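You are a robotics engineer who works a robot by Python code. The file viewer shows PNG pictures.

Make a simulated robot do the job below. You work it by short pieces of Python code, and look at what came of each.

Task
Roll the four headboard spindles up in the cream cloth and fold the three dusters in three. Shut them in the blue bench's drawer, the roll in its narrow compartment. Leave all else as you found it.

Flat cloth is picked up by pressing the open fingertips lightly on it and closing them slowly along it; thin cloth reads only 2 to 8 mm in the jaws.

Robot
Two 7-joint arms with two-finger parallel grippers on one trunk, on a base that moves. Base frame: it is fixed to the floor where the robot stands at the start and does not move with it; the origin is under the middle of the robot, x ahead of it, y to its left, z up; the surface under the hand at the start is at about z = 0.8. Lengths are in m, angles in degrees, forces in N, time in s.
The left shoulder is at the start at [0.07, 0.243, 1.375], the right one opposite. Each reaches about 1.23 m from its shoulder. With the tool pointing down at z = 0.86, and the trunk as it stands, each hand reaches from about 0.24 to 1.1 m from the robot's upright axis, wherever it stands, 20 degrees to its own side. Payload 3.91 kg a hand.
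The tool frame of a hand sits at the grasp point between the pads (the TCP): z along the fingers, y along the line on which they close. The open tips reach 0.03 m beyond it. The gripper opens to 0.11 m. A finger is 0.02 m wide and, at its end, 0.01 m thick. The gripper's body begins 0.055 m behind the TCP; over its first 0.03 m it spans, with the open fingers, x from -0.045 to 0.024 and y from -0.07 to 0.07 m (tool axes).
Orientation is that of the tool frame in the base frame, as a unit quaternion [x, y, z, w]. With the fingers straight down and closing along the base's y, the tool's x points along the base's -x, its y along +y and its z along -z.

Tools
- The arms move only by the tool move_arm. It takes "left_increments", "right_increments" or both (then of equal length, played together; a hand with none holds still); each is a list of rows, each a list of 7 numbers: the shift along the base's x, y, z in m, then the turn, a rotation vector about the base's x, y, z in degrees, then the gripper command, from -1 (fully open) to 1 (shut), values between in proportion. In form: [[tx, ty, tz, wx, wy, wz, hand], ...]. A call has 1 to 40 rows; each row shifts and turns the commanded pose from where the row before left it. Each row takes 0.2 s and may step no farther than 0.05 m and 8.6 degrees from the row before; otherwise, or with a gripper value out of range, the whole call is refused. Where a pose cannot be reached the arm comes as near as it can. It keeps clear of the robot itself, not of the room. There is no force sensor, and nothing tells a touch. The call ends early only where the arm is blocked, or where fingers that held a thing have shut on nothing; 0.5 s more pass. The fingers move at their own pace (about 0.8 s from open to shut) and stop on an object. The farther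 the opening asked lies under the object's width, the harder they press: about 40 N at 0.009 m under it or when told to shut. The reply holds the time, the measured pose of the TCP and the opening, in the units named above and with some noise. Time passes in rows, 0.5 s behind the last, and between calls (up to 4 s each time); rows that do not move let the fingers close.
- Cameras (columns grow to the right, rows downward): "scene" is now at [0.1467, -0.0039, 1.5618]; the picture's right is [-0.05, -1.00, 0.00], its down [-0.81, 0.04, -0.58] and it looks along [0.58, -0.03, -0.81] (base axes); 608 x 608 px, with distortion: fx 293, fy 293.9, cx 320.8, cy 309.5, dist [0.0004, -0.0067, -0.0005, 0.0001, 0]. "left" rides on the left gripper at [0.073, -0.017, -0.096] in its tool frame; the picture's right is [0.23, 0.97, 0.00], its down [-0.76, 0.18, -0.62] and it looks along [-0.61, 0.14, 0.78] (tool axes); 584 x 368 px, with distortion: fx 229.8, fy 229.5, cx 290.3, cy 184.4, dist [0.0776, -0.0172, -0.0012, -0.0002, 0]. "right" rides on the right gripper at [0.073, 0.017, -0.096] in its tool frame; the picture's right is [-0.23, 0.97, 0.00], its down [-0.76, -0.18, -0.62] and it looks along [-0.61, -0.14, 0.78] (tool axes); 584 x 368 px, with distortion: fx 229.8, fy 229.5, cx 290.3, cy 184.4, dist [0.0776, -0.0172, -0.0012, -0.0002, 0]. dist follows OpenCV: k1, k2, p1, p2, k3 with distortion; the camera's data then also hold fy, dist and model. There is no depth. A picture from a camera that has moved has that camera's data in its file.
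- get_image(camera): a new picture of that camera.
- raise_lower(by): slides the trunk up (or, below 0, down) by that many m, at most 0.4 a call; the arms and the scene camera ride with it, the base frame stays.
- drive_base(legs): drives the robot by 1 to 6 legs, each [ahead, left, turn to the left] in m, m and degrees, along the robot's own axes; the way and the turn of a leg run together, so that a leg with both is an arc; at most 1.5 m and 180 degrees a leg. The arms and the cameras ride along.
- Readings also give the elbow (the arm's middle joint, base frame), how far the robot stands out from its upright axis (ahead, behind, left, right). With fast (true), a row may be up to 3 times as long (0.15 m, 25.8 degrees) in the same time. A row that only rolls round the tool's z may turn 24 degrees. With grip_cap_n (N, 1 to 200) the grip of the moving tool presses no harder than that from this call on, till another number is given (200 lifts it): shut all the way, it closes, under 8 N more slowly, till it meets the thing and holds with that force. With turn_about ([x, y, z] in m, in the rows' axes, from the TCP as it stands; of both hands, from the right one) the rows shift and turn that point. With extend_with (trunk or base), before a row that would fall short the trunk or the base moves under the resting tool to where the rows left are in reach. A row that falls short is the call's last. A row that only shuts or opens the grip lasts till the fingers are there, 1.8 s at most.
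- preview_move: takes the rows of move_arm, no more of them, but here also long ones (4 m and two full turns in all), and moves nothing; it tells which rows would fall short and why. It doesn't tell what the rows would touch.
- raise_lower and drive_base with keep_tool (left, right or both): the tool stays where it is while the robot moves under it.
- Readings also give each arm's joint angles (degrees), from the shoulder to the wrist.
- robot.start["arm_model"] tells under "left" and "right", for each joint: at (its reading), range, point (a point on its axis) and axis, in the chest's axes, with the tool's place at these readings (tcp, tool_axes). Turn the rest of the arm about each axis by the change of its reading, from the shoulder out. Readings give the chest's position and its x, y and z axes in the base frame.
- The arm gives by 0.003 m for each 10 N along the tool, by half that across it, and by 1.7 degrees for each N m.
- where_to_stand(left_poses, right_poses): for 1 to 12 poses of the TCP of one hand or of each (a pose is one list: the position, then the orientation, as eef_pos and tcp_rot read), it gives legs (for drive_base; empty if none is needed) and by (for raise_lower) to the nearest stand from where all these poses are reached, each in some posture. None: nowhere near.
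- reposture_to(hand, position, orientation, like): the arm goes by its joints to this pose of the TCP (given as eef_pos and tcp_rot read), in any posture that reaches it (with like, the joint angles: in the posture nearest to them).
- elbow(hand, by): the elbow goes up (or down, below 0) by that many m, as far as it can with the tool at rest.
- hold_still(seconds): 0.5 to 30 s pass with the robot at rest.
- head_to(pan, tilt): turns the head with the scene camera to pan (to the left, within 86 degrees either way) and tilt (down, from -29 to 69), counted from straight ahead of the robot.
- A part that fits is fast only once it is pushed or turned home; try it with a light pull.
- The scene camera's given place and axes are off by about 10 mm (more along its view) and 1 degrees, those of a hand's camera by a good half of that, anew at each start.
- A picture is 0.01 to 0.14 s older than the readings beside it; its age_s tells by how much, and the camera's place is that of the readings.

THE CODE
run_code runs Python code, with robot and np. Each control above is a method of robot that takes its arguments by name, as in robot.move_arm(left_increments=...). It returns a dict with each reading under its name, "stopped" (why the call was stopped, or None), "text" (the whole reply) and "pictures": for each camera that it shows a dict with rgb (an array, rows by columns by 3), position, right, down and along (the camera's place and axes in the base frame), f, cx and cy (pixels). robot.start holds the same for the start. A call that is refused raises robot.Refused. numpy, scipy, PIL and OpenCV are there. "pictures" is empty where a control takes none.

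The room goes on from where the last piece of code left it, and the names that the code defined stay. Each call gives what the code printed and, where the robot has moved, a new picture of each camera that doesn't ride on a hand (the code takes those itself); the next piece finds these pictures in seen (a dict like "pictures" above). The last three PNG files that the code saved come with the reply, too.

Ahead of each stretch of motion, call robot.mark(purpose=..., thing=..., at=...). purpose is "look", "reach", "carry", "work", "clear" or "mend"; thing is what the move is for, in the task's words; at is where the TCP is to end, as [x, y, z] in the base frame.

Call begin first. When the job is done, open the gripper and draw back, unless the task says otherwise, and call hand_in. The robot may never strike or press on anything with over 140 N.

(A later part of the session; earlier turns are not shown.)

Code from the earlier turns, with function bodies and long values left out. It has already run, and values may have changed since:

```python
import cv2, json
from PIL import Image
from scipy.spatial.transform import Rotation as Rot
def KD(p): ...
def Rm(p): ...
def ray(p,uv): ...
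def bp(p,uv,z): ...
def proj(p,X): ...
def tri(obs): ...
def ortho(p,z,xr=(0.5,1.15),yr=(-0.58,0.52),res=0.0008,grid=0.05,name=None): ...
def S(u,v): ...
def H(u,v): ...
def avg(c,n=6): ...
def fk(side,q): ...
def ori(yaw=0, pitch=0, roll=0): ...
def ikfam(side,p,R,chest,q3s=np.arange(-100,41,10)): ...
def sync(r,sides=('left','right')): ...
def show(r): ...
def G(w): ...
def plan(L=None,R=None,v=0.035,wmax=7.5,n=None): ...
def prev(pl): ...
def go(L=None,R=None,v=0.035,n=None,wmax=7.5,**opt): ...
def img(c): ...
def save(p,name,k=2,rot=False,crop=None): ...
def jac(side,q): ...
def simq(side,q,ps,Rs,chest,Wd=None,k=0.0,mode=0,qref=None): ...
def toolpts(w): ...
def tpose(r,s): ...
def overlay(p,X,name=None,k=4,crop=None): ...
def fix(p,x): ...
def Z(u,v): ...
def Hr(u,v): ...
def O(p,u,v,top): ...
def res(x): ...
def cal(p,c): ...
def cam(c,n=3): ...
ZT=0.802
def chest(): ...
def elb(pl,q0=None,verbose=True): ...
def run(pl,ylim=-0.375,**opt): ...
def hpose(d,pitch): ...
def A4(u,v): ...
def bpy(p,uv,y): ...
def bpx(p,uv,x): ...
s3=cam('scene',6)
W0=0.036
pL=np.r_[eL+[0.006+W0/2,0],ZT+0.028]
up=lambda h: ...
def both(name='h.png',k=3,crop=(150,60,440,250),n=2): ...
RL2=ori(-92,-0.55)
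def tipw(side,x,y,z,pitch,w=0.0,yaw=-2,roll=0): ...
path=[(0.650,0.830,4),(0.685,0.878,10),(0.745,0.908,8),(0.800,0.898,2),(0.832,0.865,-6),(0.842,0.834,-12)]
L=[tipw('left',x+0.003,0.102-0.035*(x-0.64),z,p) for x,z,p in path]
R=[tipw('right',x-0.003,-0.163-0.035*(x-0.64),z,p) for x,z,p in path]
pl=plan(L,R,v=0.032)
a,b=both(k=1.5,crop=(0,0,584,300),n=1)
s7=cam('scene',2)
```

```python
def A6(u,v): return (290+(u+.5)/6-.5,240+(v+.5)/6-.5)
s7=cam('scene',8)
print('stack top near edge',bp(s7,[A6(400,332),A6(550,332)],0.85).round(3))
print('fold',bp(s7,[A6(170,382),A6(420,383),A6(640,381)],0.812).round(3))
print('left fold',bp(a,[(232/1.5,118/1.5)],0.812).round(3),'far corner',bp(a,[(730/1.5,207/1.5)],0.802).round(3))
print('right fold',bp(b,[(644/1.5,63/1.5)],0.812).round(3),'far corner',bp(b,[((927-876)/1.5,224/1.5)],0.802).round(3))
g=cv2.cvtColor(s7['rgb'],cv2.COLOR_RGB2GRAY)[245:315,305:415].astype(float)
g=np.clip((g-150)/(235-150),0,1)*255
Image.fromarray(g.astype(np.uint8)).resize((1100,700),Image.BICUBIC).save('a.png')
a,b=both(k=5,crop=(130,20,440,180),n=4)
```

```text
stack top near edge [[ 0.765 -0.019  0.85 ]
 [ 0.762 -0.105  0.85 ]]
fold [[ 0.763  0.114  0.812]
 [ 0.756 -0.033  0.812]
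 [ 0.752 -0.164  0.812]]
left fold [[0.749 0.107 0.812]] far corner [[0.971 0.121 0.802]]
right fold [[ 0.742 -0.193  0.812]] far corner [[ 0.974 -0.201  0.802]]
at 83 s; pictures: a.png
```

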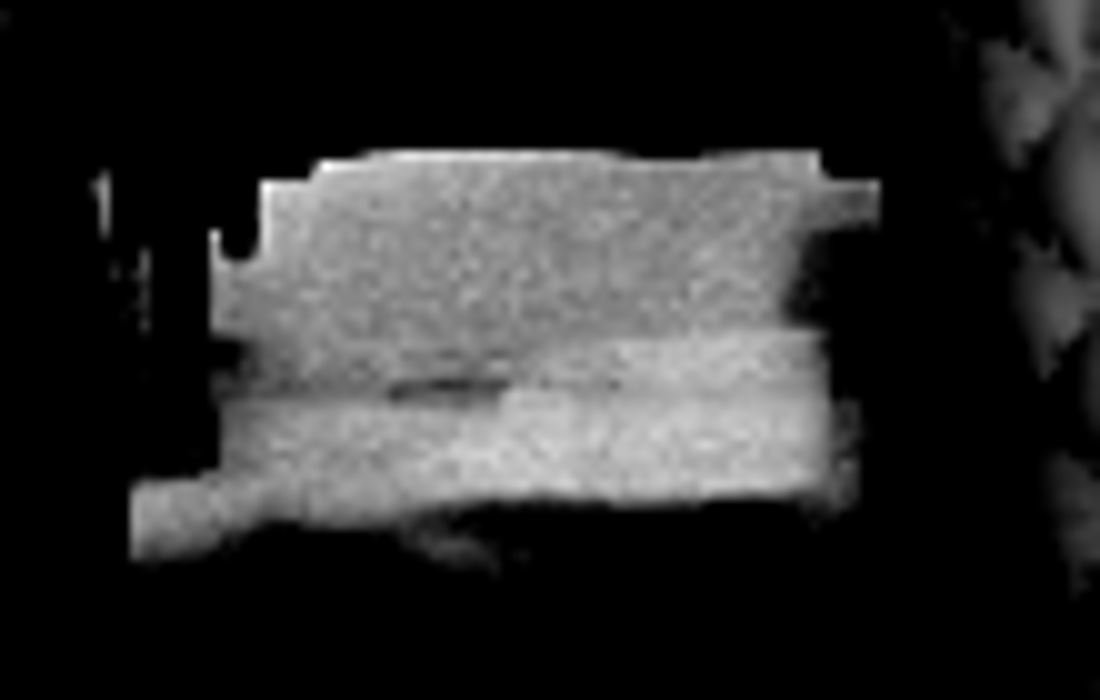

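```python
ZP=0.8275
eL=np.array([0.9725,0.092]); eR=np.array([0.975,-0.173])
pL=np.r_[eL-[0.006+W0/2,0],ZP]; pR=np.r_[eR-[0.006+W0/2,0],ZP]
RL=ori(-92,-0.15); RR=ori(88,0.0)
L=[tipw('left',0.851,0.095,0.822,-12),tipw('left',0.853,0.095,0.822,-12,0.03),tipw('left',0.885,0.094,0.828,-8,W0),(pL+[-0.012,0,0.024],RL,W0),(pL+up(0.012),RL,W0)]
R=[tipw('right',0.845,-0.170,0.822,-12),tipw('right',0.847,-0.170,0.822,-12,0.03),tipw('right',0.882,-0.171,0.828,-8,W0),(pR+[-0.012,0,0.024],RR,W0),(pR+up(0.012),RR,W0)]
pl=plan(L,R,v=0.03,n=[1,2,2,None,1]); prev(pl)
robot.mark(purpose='reach',thing="cream cloth's far edge",at=pR.tolist())
run(pl)
a,b=both(k=1.5,crop=(0,0,584,300),n=1)
s7=cam('scene',3); save(s7,'a.png',k=6,crop=(290,240,450,360))
```

```text
8 rows: every row is in reach
left elbow y min/max 0.320 0.380 zmin 1.113 end q [ 54.  -3. -56.  34.  43. -78. -61.] margin [114.  20.  91.  32. 117.  21. 111.]
right elbow y min/max -0.141 -0.140 zmin 1.019 end q [ 40.   4.   2.  48.   2. -89. -92.] margin [ 98.  27. 145.  46. 162.   7.  80.]
t 84.9 stopped None base [0.0027, 0.1404, 0.2] chest [0.0169, 0.139, 1.4546]
  left [0.9484 0.0915 0.8413] err mm [-0.1 -0.5  1.8] deg [ 0.4 -0.2 -0.3] w 0.0359 elbow [0.516, 0.341, 1.151] q [53.5, -1.3, -55.9, 39.8, 41.2, -80.3, -58.5]
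  right [ 0.95  -0.173  0.842] err mm [-1.   0.   2.5] deg [0.3 0.2 0.3] w 0.0356 elbow [0.4391, -0.138, 1.06] q [39.1, 3.9, 2.0, 53.2, 2.0, -92.0, -92.1]
at 85 s; pictures: scene, h.png, a.png
```

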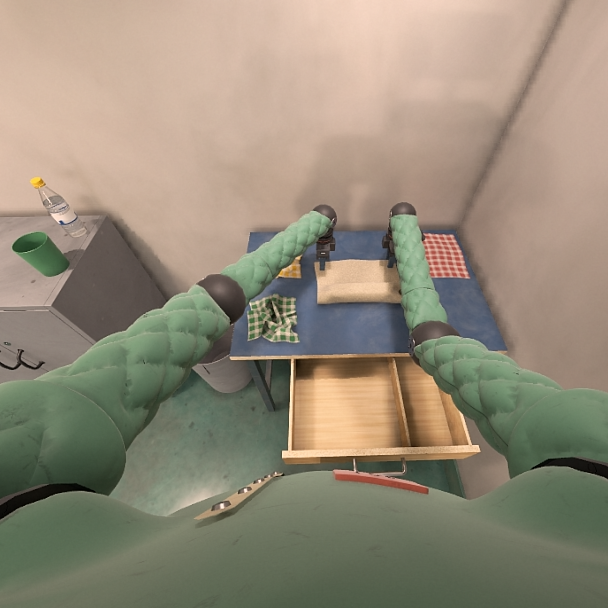

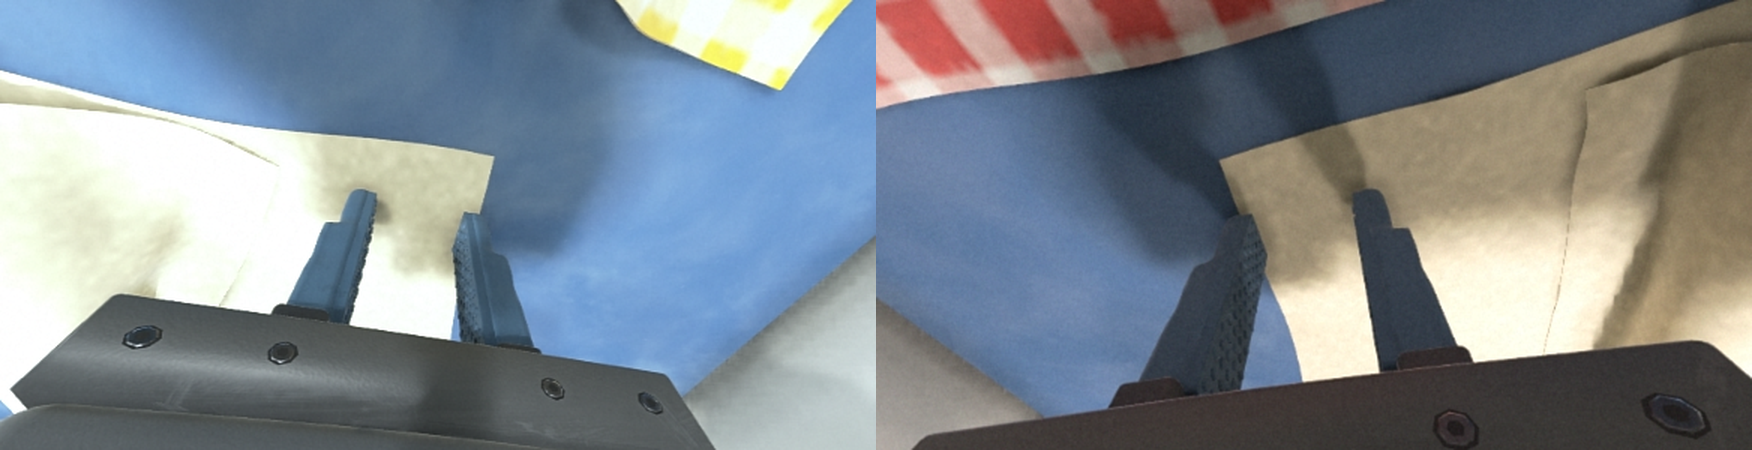

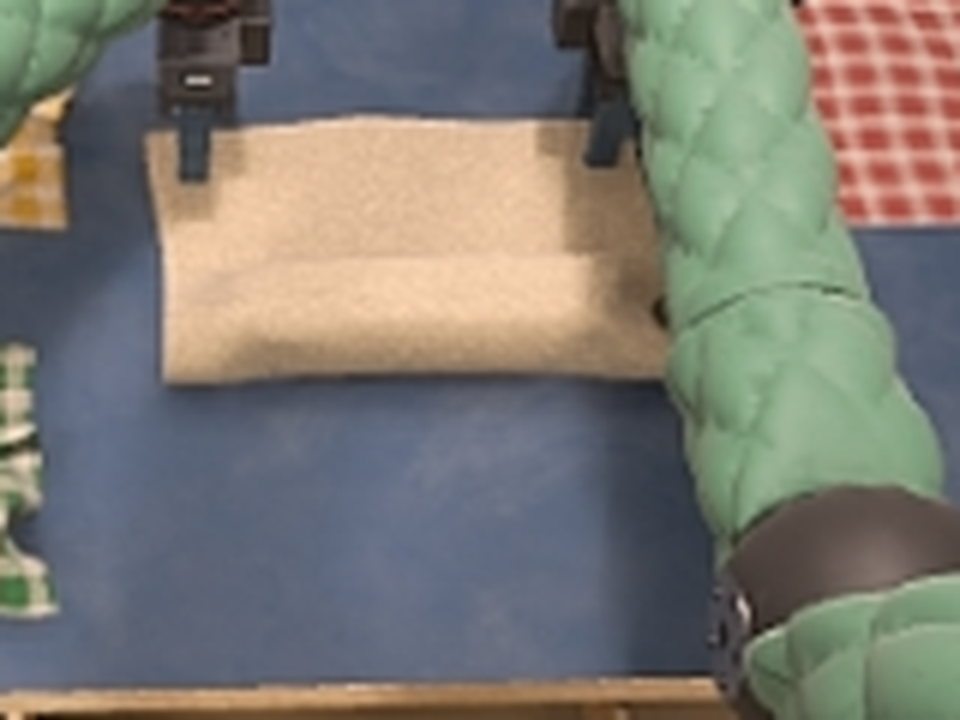

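```python
robot.mark(purpose='work',thing="cream cloth's far edge",at=(pR-[0.014,0,0]).tolist())
RL=ori(-92,0.0); RR=ori(88,0.35)
dx=np.array([-0.014,0,0]); pR2=pR+[0.001,0,-0.0005]
go(L=[(pL,RL,W0),(None,None,W0),(pL+dx,RL,0.004),(None,None,0.0)],R=[(pR2,RR,W0),(None,None,W0),(pR2+dx,RR,0.004),(None,None,0.0)],n=[2,1,6,1])
a,b=both(k=1.5,crop=(0,0,584,300),n=1)
s7=cam('scene',3); save(s7,'a.png',k=6,crop=(290,240,450,360))
```

```text
left elbow y min/max 0.314 0.334 zmin 1.144 end q [ 52.  -2. -56.  38.  41. -78. -59.] margin [116.  19.  91.  30. 122.  37. 111.]
right elbow y min/max -0.139 -0.139 zmin 1.057 end q [ 38.   4.   2.  51.   2. -89. -92.] margin [104.  27. 145.  45. 162.  26.  80.]
t 87.4 stopped None base [0.0027, 0.1404, 0.2] chest [0.0149, 0.1395, 1.4547]
  left [0.9345 0.0909 0.8316] err mm [ 0.  -1.1  4.1] deg [ 0.1 -0.6 -0.1] w 0.0019 elbow [0.507, 0.351, 1.137] q [51.8, -0.3, -56.1, 42.8, 40.4, -80.1, -57.1]
  right [ 0.938  -0.1727  0.8318] err mm [0.  0.3 4.8] deg [-0.  -0.1  0.1] w 0.0019 elbow [0.426, -0.139, 1.048] q [37.2, 3.9, 1.8, 55.1, 2.1, -91.3, -91.8]
at 88 s; pictures: scene, h.png, a.png
```

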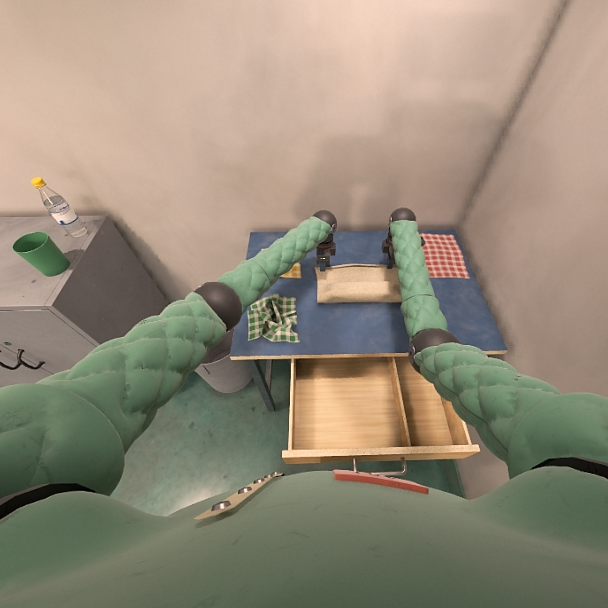

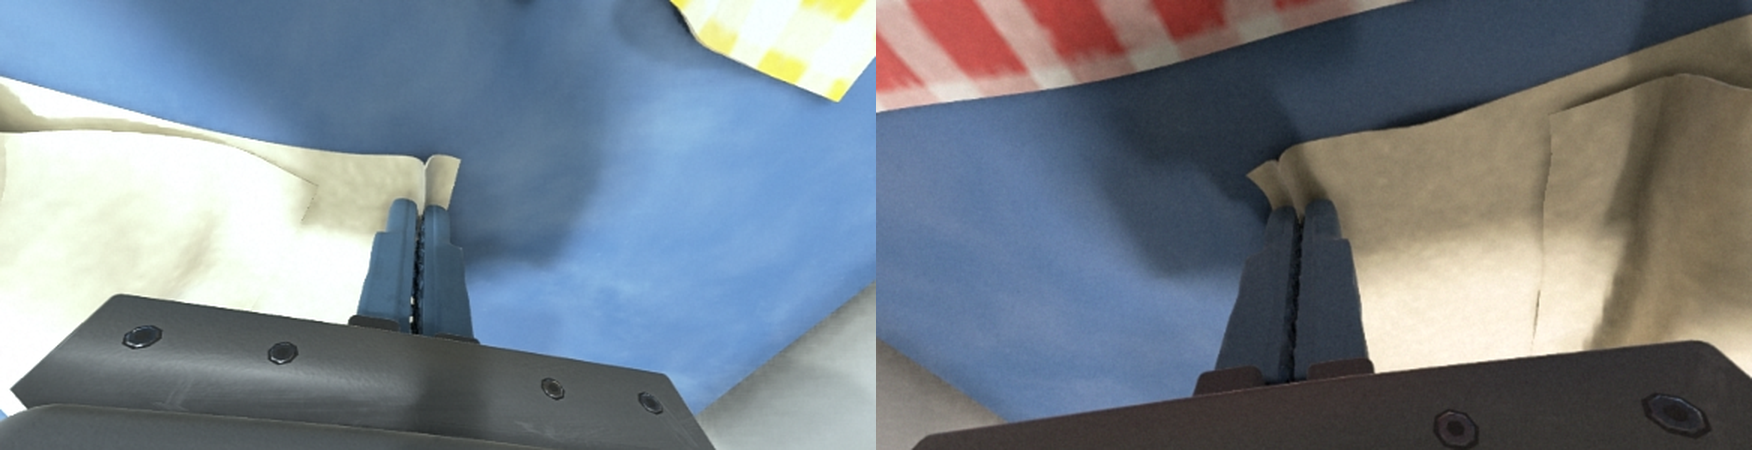

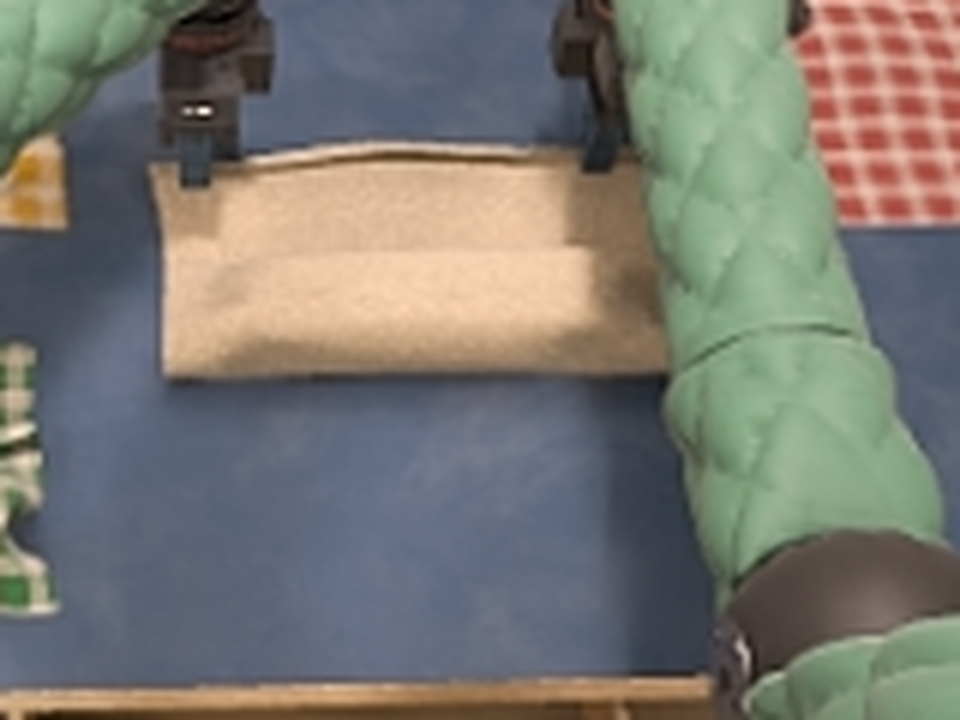

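```python
print('top far edge',bp(s7,[A6(300,250),A6(550,247)],0.85).round(3))
print('top near',bp(s7,[A6(300,318),A6(550,315)],0.85).round(3))
print('fold',bp(s7,[A6(170,378),A6(420,375),A6(640,373)],0.812).round(3))
print('L flap corner',bp(a,[(318/1.5,184/1.5),(300/1.5,225/1.5)],0.805).round(3))
print('R flap edge',bp(b,[((1550-876)/1.5,113/1.5),((1535-876)/1.5,345/1.5)],0.805).round(3))
```

```text
top far edge [[ 0.829  0.034  0.85 ]
 [ 0.826 -0.116  0.85 ]]
top near [[ 0.778  0.038  0.85 ]
 [ 0.774 -0.107  0.85 ]]
fold [[ 0.766  0.114  0.812]
 [ 0.762 -0.034  0.812]
 [ 0.758 -0.165  0.812]]
L flap corner [[0.896 0.102 0.805]
 [0.888 0.082 0.805]]
R flap edge [[ 0.861 -0.193  0.805]
 [ 0.852 -0.088  0.805]]
at 88 s; pictures: none, as the robot has not moved
```

```python
path=[(0.931,0.828,4),(0.906,0.871,13),(0.862,0.902,24),(0.816,0.902,36),(0.786,0.880,45),(0.769,0.852,52)]
L=[tipw('left',x,0.092+0.03*(0.935-x),z,p) for x,z,p in path]
R=[tipw('right',x-0.003*(0.935-x)/0.16+0.002*(x>0.9),-0.173+0.03*(0.935-x),z,p) for x,z,p in path]
pl=plan(L,R,v=0.032); prev(pl)
robot.mark(purpose='work',thing='cream cloth round the spindles',at=R[-1][0].tolist())
run(pl)
a,b=both(k=1.5,crop=(0,0,584,300),n=1)
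s7=cam('scene',3); save(s7,'a.png',k=6,crop=(290,240,450,360))
```

```text
11 rows: every row is in reach
left elbow y min/max 0.368 0.537 zmin 1.023 end q [ 32.  20. -69.  95. -12. -70. -18.] margin [ 98.  25.  78.  46. 125.  34. 117.]
right elbow y min/max -0.140 -0.123 zmin 0.915 end q [ -2.   2.   5. 103.   7. -51. -94.] margin [ 64.  25. 142.  40. 157.  24.  78.]
t 90.7 stopped None base [0.0027, 0.1404, 0.2] chest [0.0097, 0.1407, 1.4548]
  left [0.7442 0.0969 0.8731] err mm [-1.2 -0.1  2.6] deg [-0.2 -0.2 -0.1] w 0.0019 elbow [0.358, 0.541, 1.024] q [32.3, 20.5, -69.2, 96.2, -12.6, -70.3, -17.6]
  right [ 0.7409 -0.1673  0.873 ] err mm [-1.3  0.7  2.5] deg [ 0.  -0.  -0.2] w 0.0019 elbow [0.093, -0.113, 0.914] q [-1.5, 0.8, 6.5, 104.9, 7.0, -51.4, -95.4]
at 92 s; pictures: scene, h.png, a.png
```

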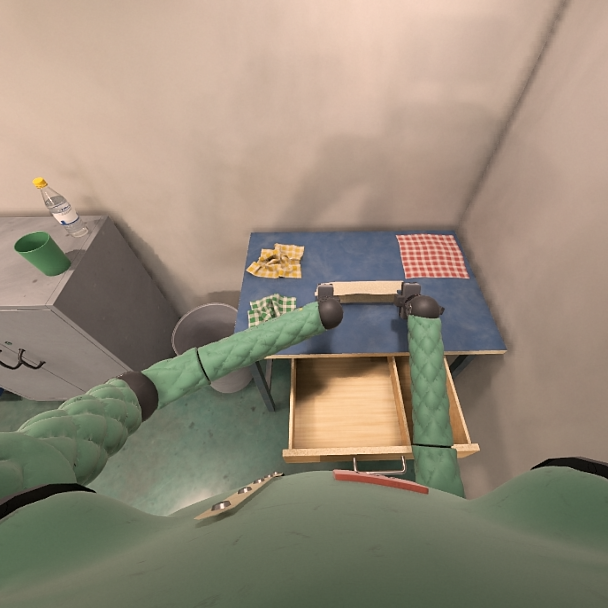

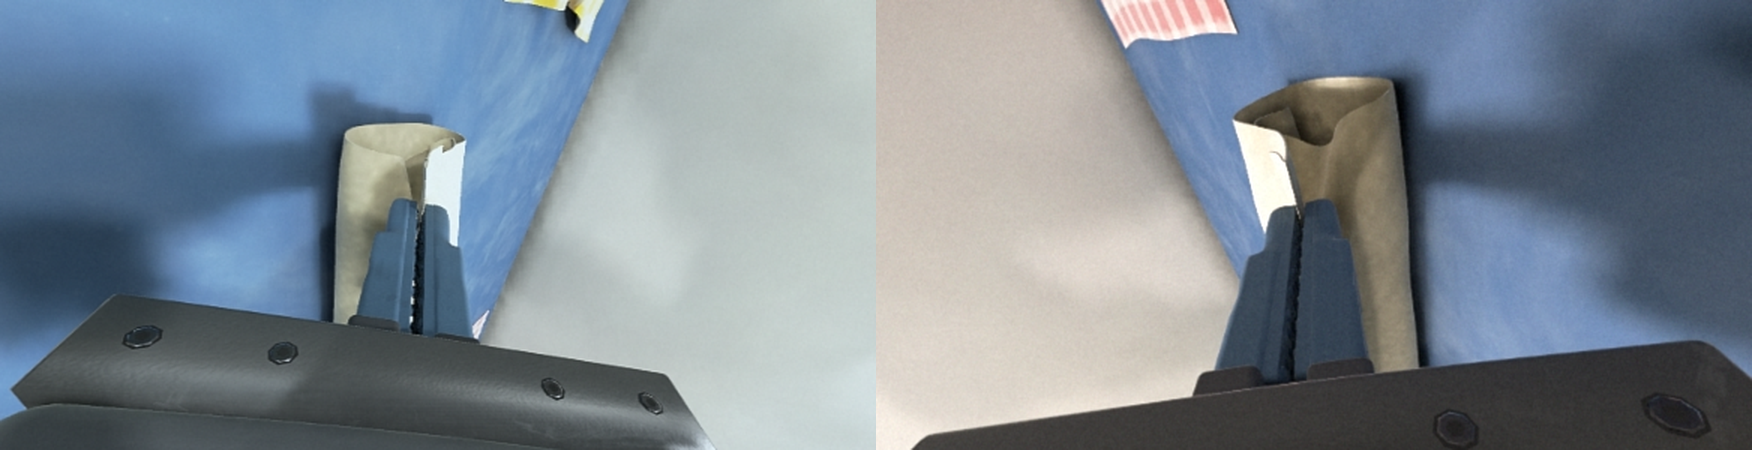

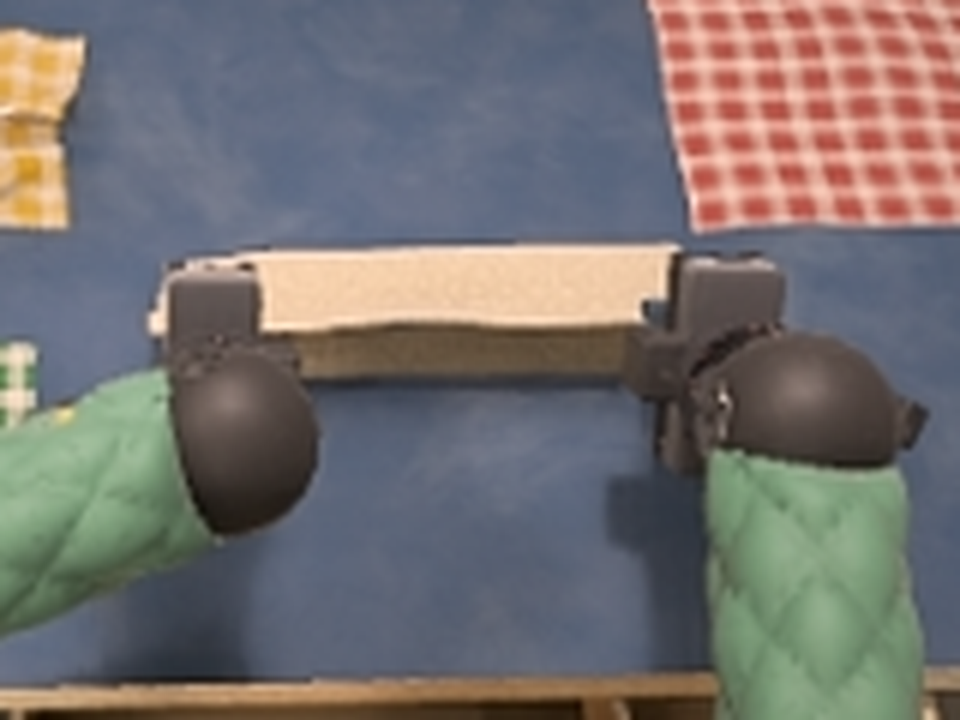

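```python
a,b=both(k=5,crop=(200,30,380,200),n=3)
print('roll far edge',bp(s7,[A6(300,250),A6(550,245)],0.855).round(3),'edge',bp(s7,[A6(300,335),A6(420,322),A6(550,330)],0.855).round(3),'fold',bp(s7,[A6(320,380),A6(600,377)],0.808).round(3))
```

```text
roll far edge [[ 0.825  0.035  0.855]
 [ 0.823 -0.115  0.855]] edge [[ 0.761  0.04   0.855]
 [ 0.767 -0.03   0.855]
 [ 0.759 -0.104  0.855]] fold [[ 0.763  0.025  0.808]
 [ 0.759 -0.142  0.808]]
at 95 s; pictures: h.png
```

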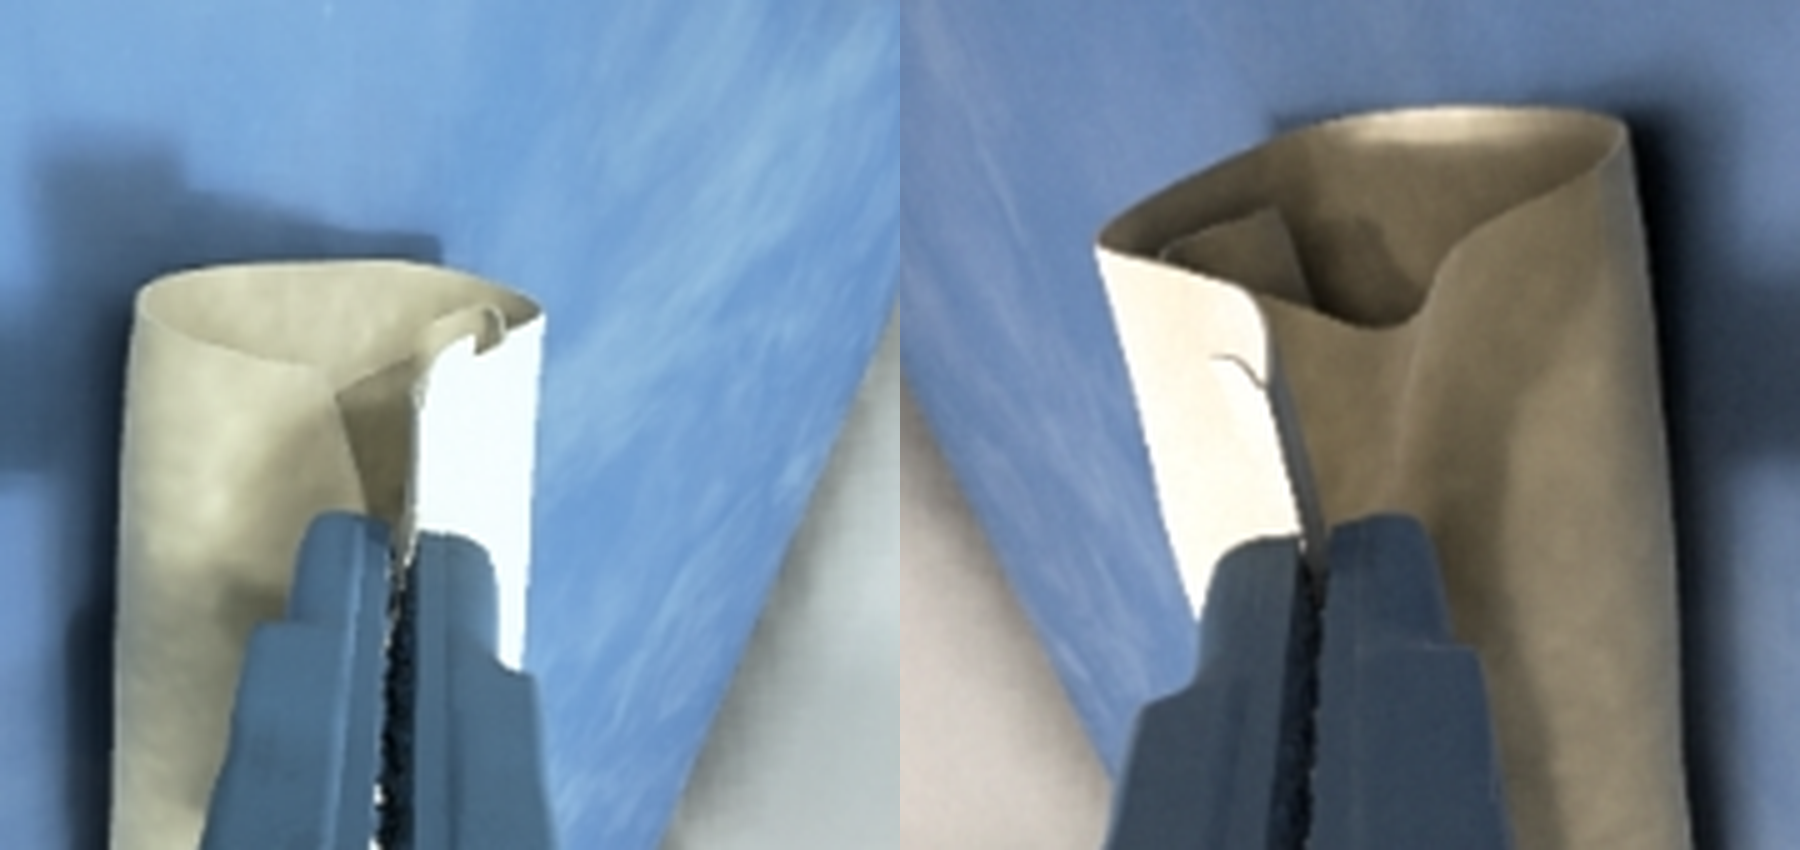

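```python
yl,yr=0.097,-0.168
L=[tipw('left',0.759,yl,0.841,57),tipw('left',0.757,yl,0.840,57,0.026),tipw('left',0.728,yl,0.836,55,0.03),tipw('left',0.70,0.12,0.865,35,0.036),tipw('left',0.70,0.19,0.885,15,0.036)]
R=[tipw('right',0.756,yr,0.841,57),tipw('right',0.754,yr,0.840,57,0.026),tipw('right',0.725,yr,0.836,55,0.03),tipw('right',0.715,-0.15,0.875,35,0.06),tipw('right',0.75,-0.10,0.895,15,0.10,roll=8)]
pl=plan(L,R,v=0.032,n=[2,2,2,None,None]); prev(pl)
robot.mark(purpose='clear',thing='cream cloth',at=R[-1][0].tolist())
run(pl)
a,b=both(k=1.5,crop=(0,0,584,300),n=1)
s7=cam('scene',3); save(s7,'a.png',k=6,crop=(290,240,450,360))
```

```text
12 rows: every row is in reach
left elbow y min/max 0.538 0.604 zmin 1.012 end q [ 34.  27. -59. 103.  31. -90. -34.] margin [ 95.  43.  76.  40. 133.  25. 138.]
right elbow y min/max -0.116 -0.085 zmin 0.914 end q [ 12.  -2.   5. 101.   6. -99. -90.] margin [ 60.  21. 141.  34. 155.  16.  75.]
t 98.3 stopped None base [0.0028, 0.1404, 0.2] chest [0.0113, 0.142, 1.4546]
  left [0.6915 0.1901 0.9164] err mm [-0.7  0.1  2.4] deg [ 0.1 -0.3 -0.2] w 0.0367 elbow [0.362, 0.608, 1.057] q [34.1, 27.7, -59.3, 105.3, 29.7, -90.6, -33.3]
  right [ 0.7417 -0.1044  0.9257] err mm [-0.5 -0.4  2. ] deg [-0.3  0.   0.1] w 0.1002 elbow [0.219, -0.087, 0.934] q [11.9, -1.9, 4.8, 103.5, 6.1, -100.3, -89.8]
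at 98 s; pictures: scene, h.png, a.png
```

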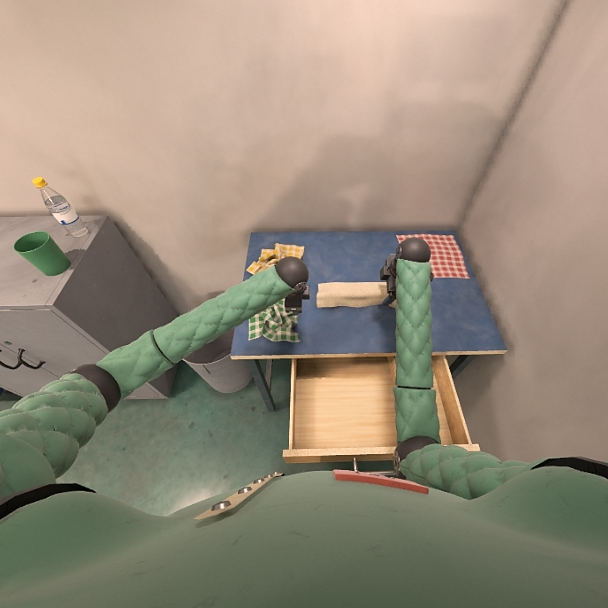

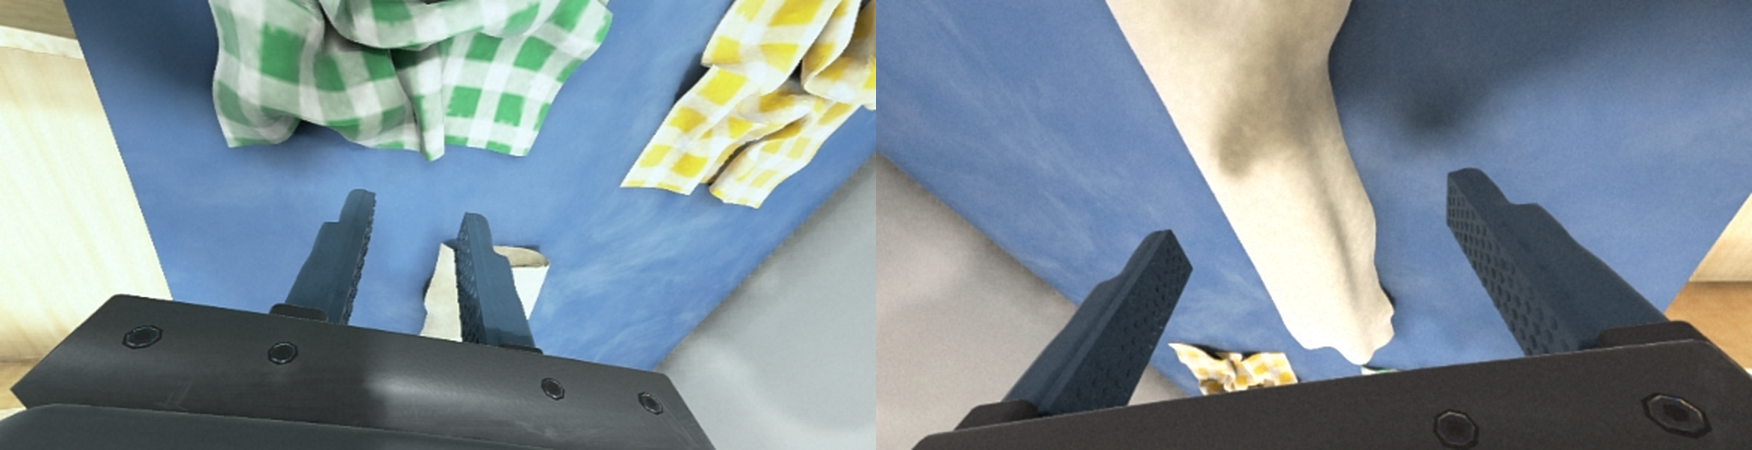

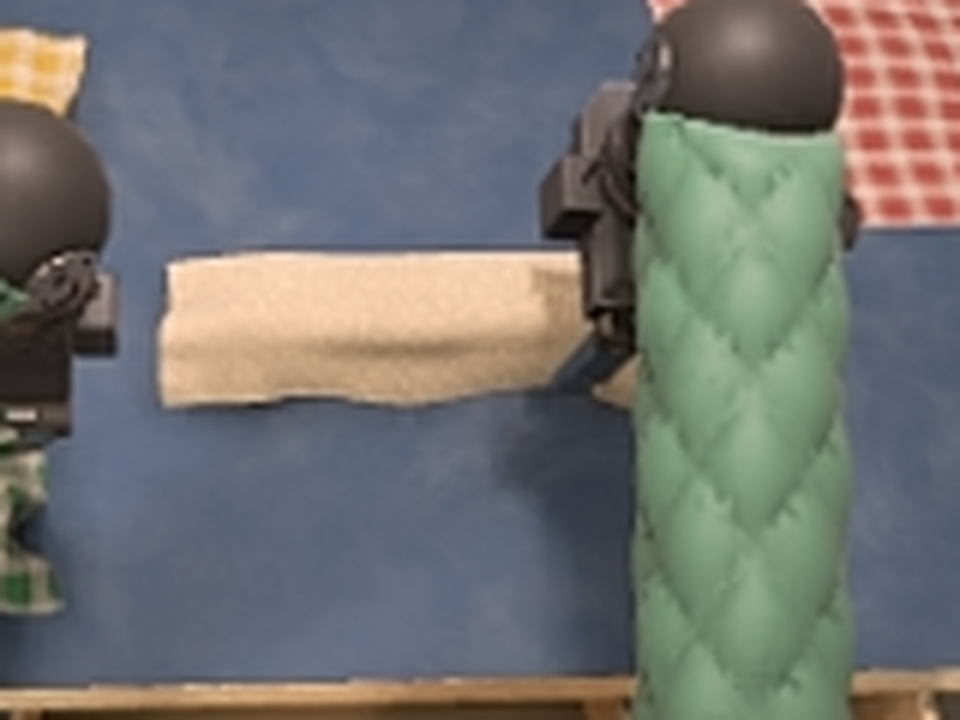

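```python
print('roll far top',bp(s7,[A6(300,253),A6(550,253)],0.855).round(3),'tail',bp(s7,[A6(170,407),A6(300,397),A6(410,404),A6(520,390)],0.804).round(3),'left end',bp(s7,[A6(166,265),A6(160,330)],0.83).round(3))
print('near top',bp(s7,[A6(400,335)],0.855).round(3))
Rg=ori(88,0,20); gp=np.array([0.793,-0.039,0.8015+0.007])-0.03*Rg.apply([0,0,1])
print(gp)
def carryR(yaw,tilt): # yaw about Z from pick-up, then far end down by tilt
    return Rot.from_euler('y',tilt,degrees=True)*Rot.from_euler('z',yaw,degrees=True)*Rg
# roll axis centre relative to TCP
cen=np.array([0.793,-0.039,0.829]); off=Rg.inv().apply(cen-gp)
def cw(c,yaw,tilt,w=0.0):
    R=carryR(yaw,tilt); return (np.array(c)-R.apply(off),R,w)
W=[(gp+up(0.07),ori(88,4,16),0.105),(gp,Rg,0.105),cw([0.78,-0.045,0.89],0,0),cw([0.60,-0.14,0.92],-45,0),cw([0.42,-0.208,0.86],-89.5,10),cw([0.395,-0.208,0.80],-89.5,18),cw([0.40,-0.208,0.765],-89.5,20),cw([0.465,-0.21,0.735],-89.5,14),cw([0.485,-0.211,0.69],-89.5,0)]
pl=plan(R=W,v=0.035); prev(pl); o=elb(pl); print(o['right'][0].round(0)[::2],o['right'][1].round(2)[::2])
ortho(s3,0.657,xr=(0.25,0.7),yr=(-0.35,0.28),res=0.0006,name='a.png'); ortho(s3,0.755,xr=(0.25,0.7),yr=(-0.35,0.28),res=0.0006,name='b.png');
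```

```text
roll far top [[ 0.822  0.036  0.855]
 [ 0.817 -0.113  0.855]] tail [[ 0.75   0.116  0.804]
 [ 0.754  0.038  0.804]
 [ 0.747 -0.026  0.804]
 [ 0.754 -0.093  0.804]] left end [[0.837 0.115 0.83 ]
 [0.787 0.12  0.83 ]]
near top [[ 0.759 -0.016  0.855]]
[ 0.793      -0.0492606   0.83669078]
30 rows: every row is in reach
right elbow y min/max -0.071 0.126 zmin 0.932 end q [ -9. -24.  36. 107.   0. -70. -41.] margin [ 55.  -4. 111.  15. 150.   6.  81.]
[[  16.   -3.    4.   96.    7. -102.  -89.]
 [  21.   -5.    6.   88.   10. -105.  -88.]
 [  21.   -5.    8.   79.   13. -102.  -91.]
 [  20.   -5.    8.   87.   13. -109.  -89.]
 [  16.   -8.   11.   95.   10. -109.  -81.]
 [  11.  -10.   15.  105.    8. -109.  -74.]
 [   5.  -13.   20.  114.    5. -109.  -67.]
 [   0.  -16.   23.  121.    2. -107.  -61.]
 [  -4.  -19.   27.  126.   -2. -105.  -55.]
 [  -8.  -23.   31.  128.   -5. -102.  -49.]
 [ -10.  -27.   34.  129.  -10.  -97.  -41.]
 [ -11.  -26.   34.  123.  -13.  -97.  -40.]
 [ -11.  -25.   34.  118.  -14.  -95.  -39.]
 [  -8.  -24.   35.  114.  -13.  -90.  -38.]
 [  -8.  -24.   36.  110.   -6.  -79.  -39.]] [[ 0.26 -0.07  0.95]
 [ 0.3  -0.06  0.97]
 [ 0.3  -0.06  0.97]
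 [ 0.3  -0.06  0.97]
 [ 0.26 -0.04  0.95]
 [ 0.21 -0.02  0.94]
 [ 0.15  0.01  0.93]
 [ 0.11  0.04  0.93]
 [ 0.07  0.06  0.94]
 [ 0.04  0.09  0.95]
 [ 0.02  0.13  0.97]
 [ 0.    0.12  0.96]
 [ 0.01  0.11  0.96]
 [ 0.03  0.1   0.96]
 [ 0.03  0.1   0.95]]
at 98 s; pictures: scene, a.png, b.png
```

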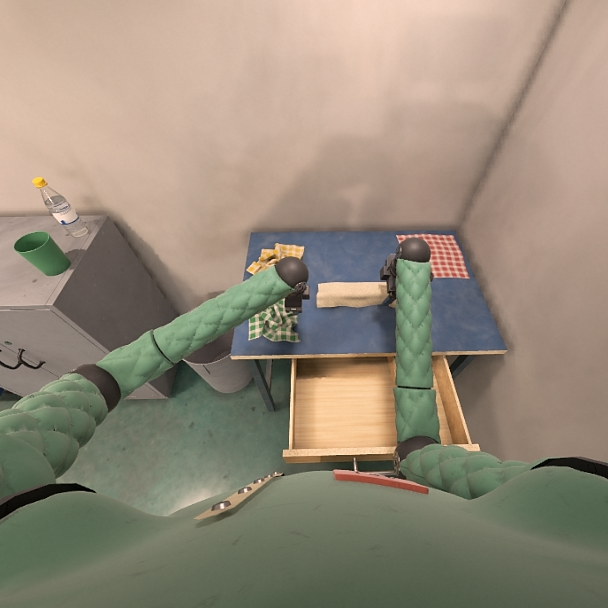

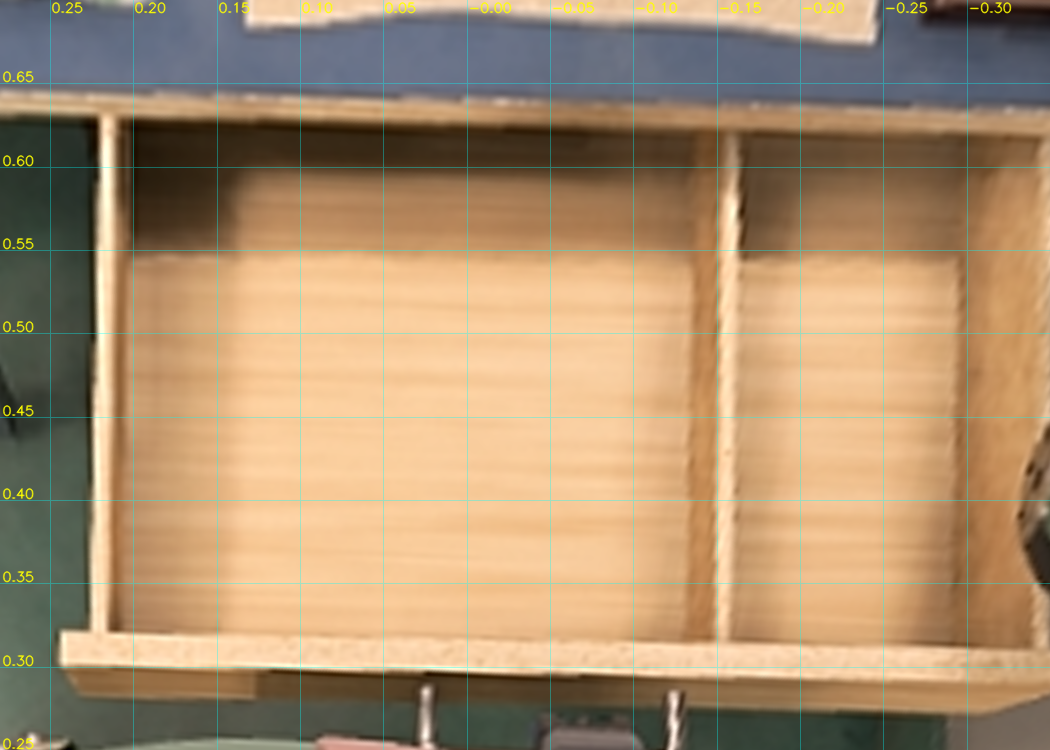

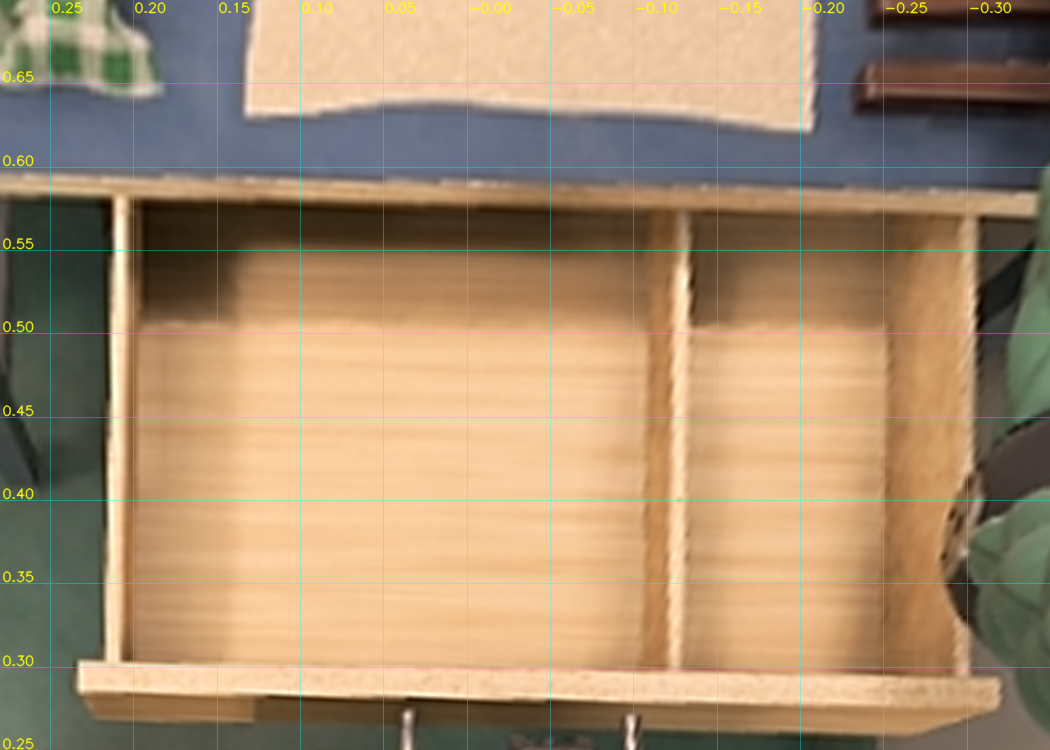

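```python
gp=np.array([0.791,-0.039,0.8015+0.0065])-0.03*Rg.apply([0,0,1]); cen=np.array([0.791,-0.039,0.829]); off=Rg.inv().apply(cen-gp)
robot.mark(purpose='reach',thing='the roll',at=gp.tolist())
go(R=[(gp+[0,-0.008,0.06],ori(88,2,18),0.108),(gp,Rg,0.108)],v=[0.035,0.02])
b0=cam('right',1)
go(R=[(None,None,0.06),(None,None,0.0)],n=[3,1],grip_cap_n=22)
a,b=both(k=1.5,crop=(0,0,584,300),n=1); save(b0,'r.png')
s7=cam('scene',2); save(s7,'a.png',k=6,crop=(290,240,450,360))
```

```text
right elbow y min/max -0.074 -0.059 zmin 0.948 end q [  20.   -5.    8.   80.   13. -102.  -91.] margin [ 82.  18. 139.  48. 151.   9.  81.]
t 100.8 stopped None base [0.0028, 0.1404, 0.2] chest [0.0124, 0.1423, 1.4548]
  left [0.6917 0.1902 0.9163] err mm [-0.5  0.2  2.3] deg [ 0.1 -0.3 -0.2] w 0.0367 elbow [0.362, 0.608, 1.058] q [34.1, 27.7, -59.3, 105.4, 29.7, -90.6, -33.2]
  right [ 0.7899 -0.0487  0.8381] err mm [-1.1  0.6  1.9] deg [-0.1 -0.   0.1] w 0.1083 elbow [0.288, -0.061, 0.96] q [19.8, -4.7, 7.3, 82.4, 13.4, -102.6, -90.6]
right elbow y min/max -0.062 -0.062 zmin 0.965 end q [  20.   -5.    7.   80.   13. -102.  -91.] margin [ 86.  18. 140.  64. 151.  13.  81.]
t 104.3 stopped None base [0.0027, 0.1404, 0.2] chest [0.0118, 0.1426, 1.4547]
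  left [0.6915 0.1904 0.9163] err mm [-0.7  0.4  2.3] deg [ 0.1 -0.3 -0.2] w 0.0367 elbow [0.362, 0.608, 1.057] q [34.1, 27.7, -59.3, 105.3, 29.7, -90.6, -33.2]
  right [ 0.7903 -0.0489  0.8394] err mm [-0.7  0.4  3.2] deg [-0.2  0.   0.1] w 0.047 elbow [0.289, -0.058, 0.961] q [20.0, -5.0, 7.7, 82.3, 12.8, -102.9, -90.9]
at 106 s; pictures: scene, h.png, r.png, a.png
```

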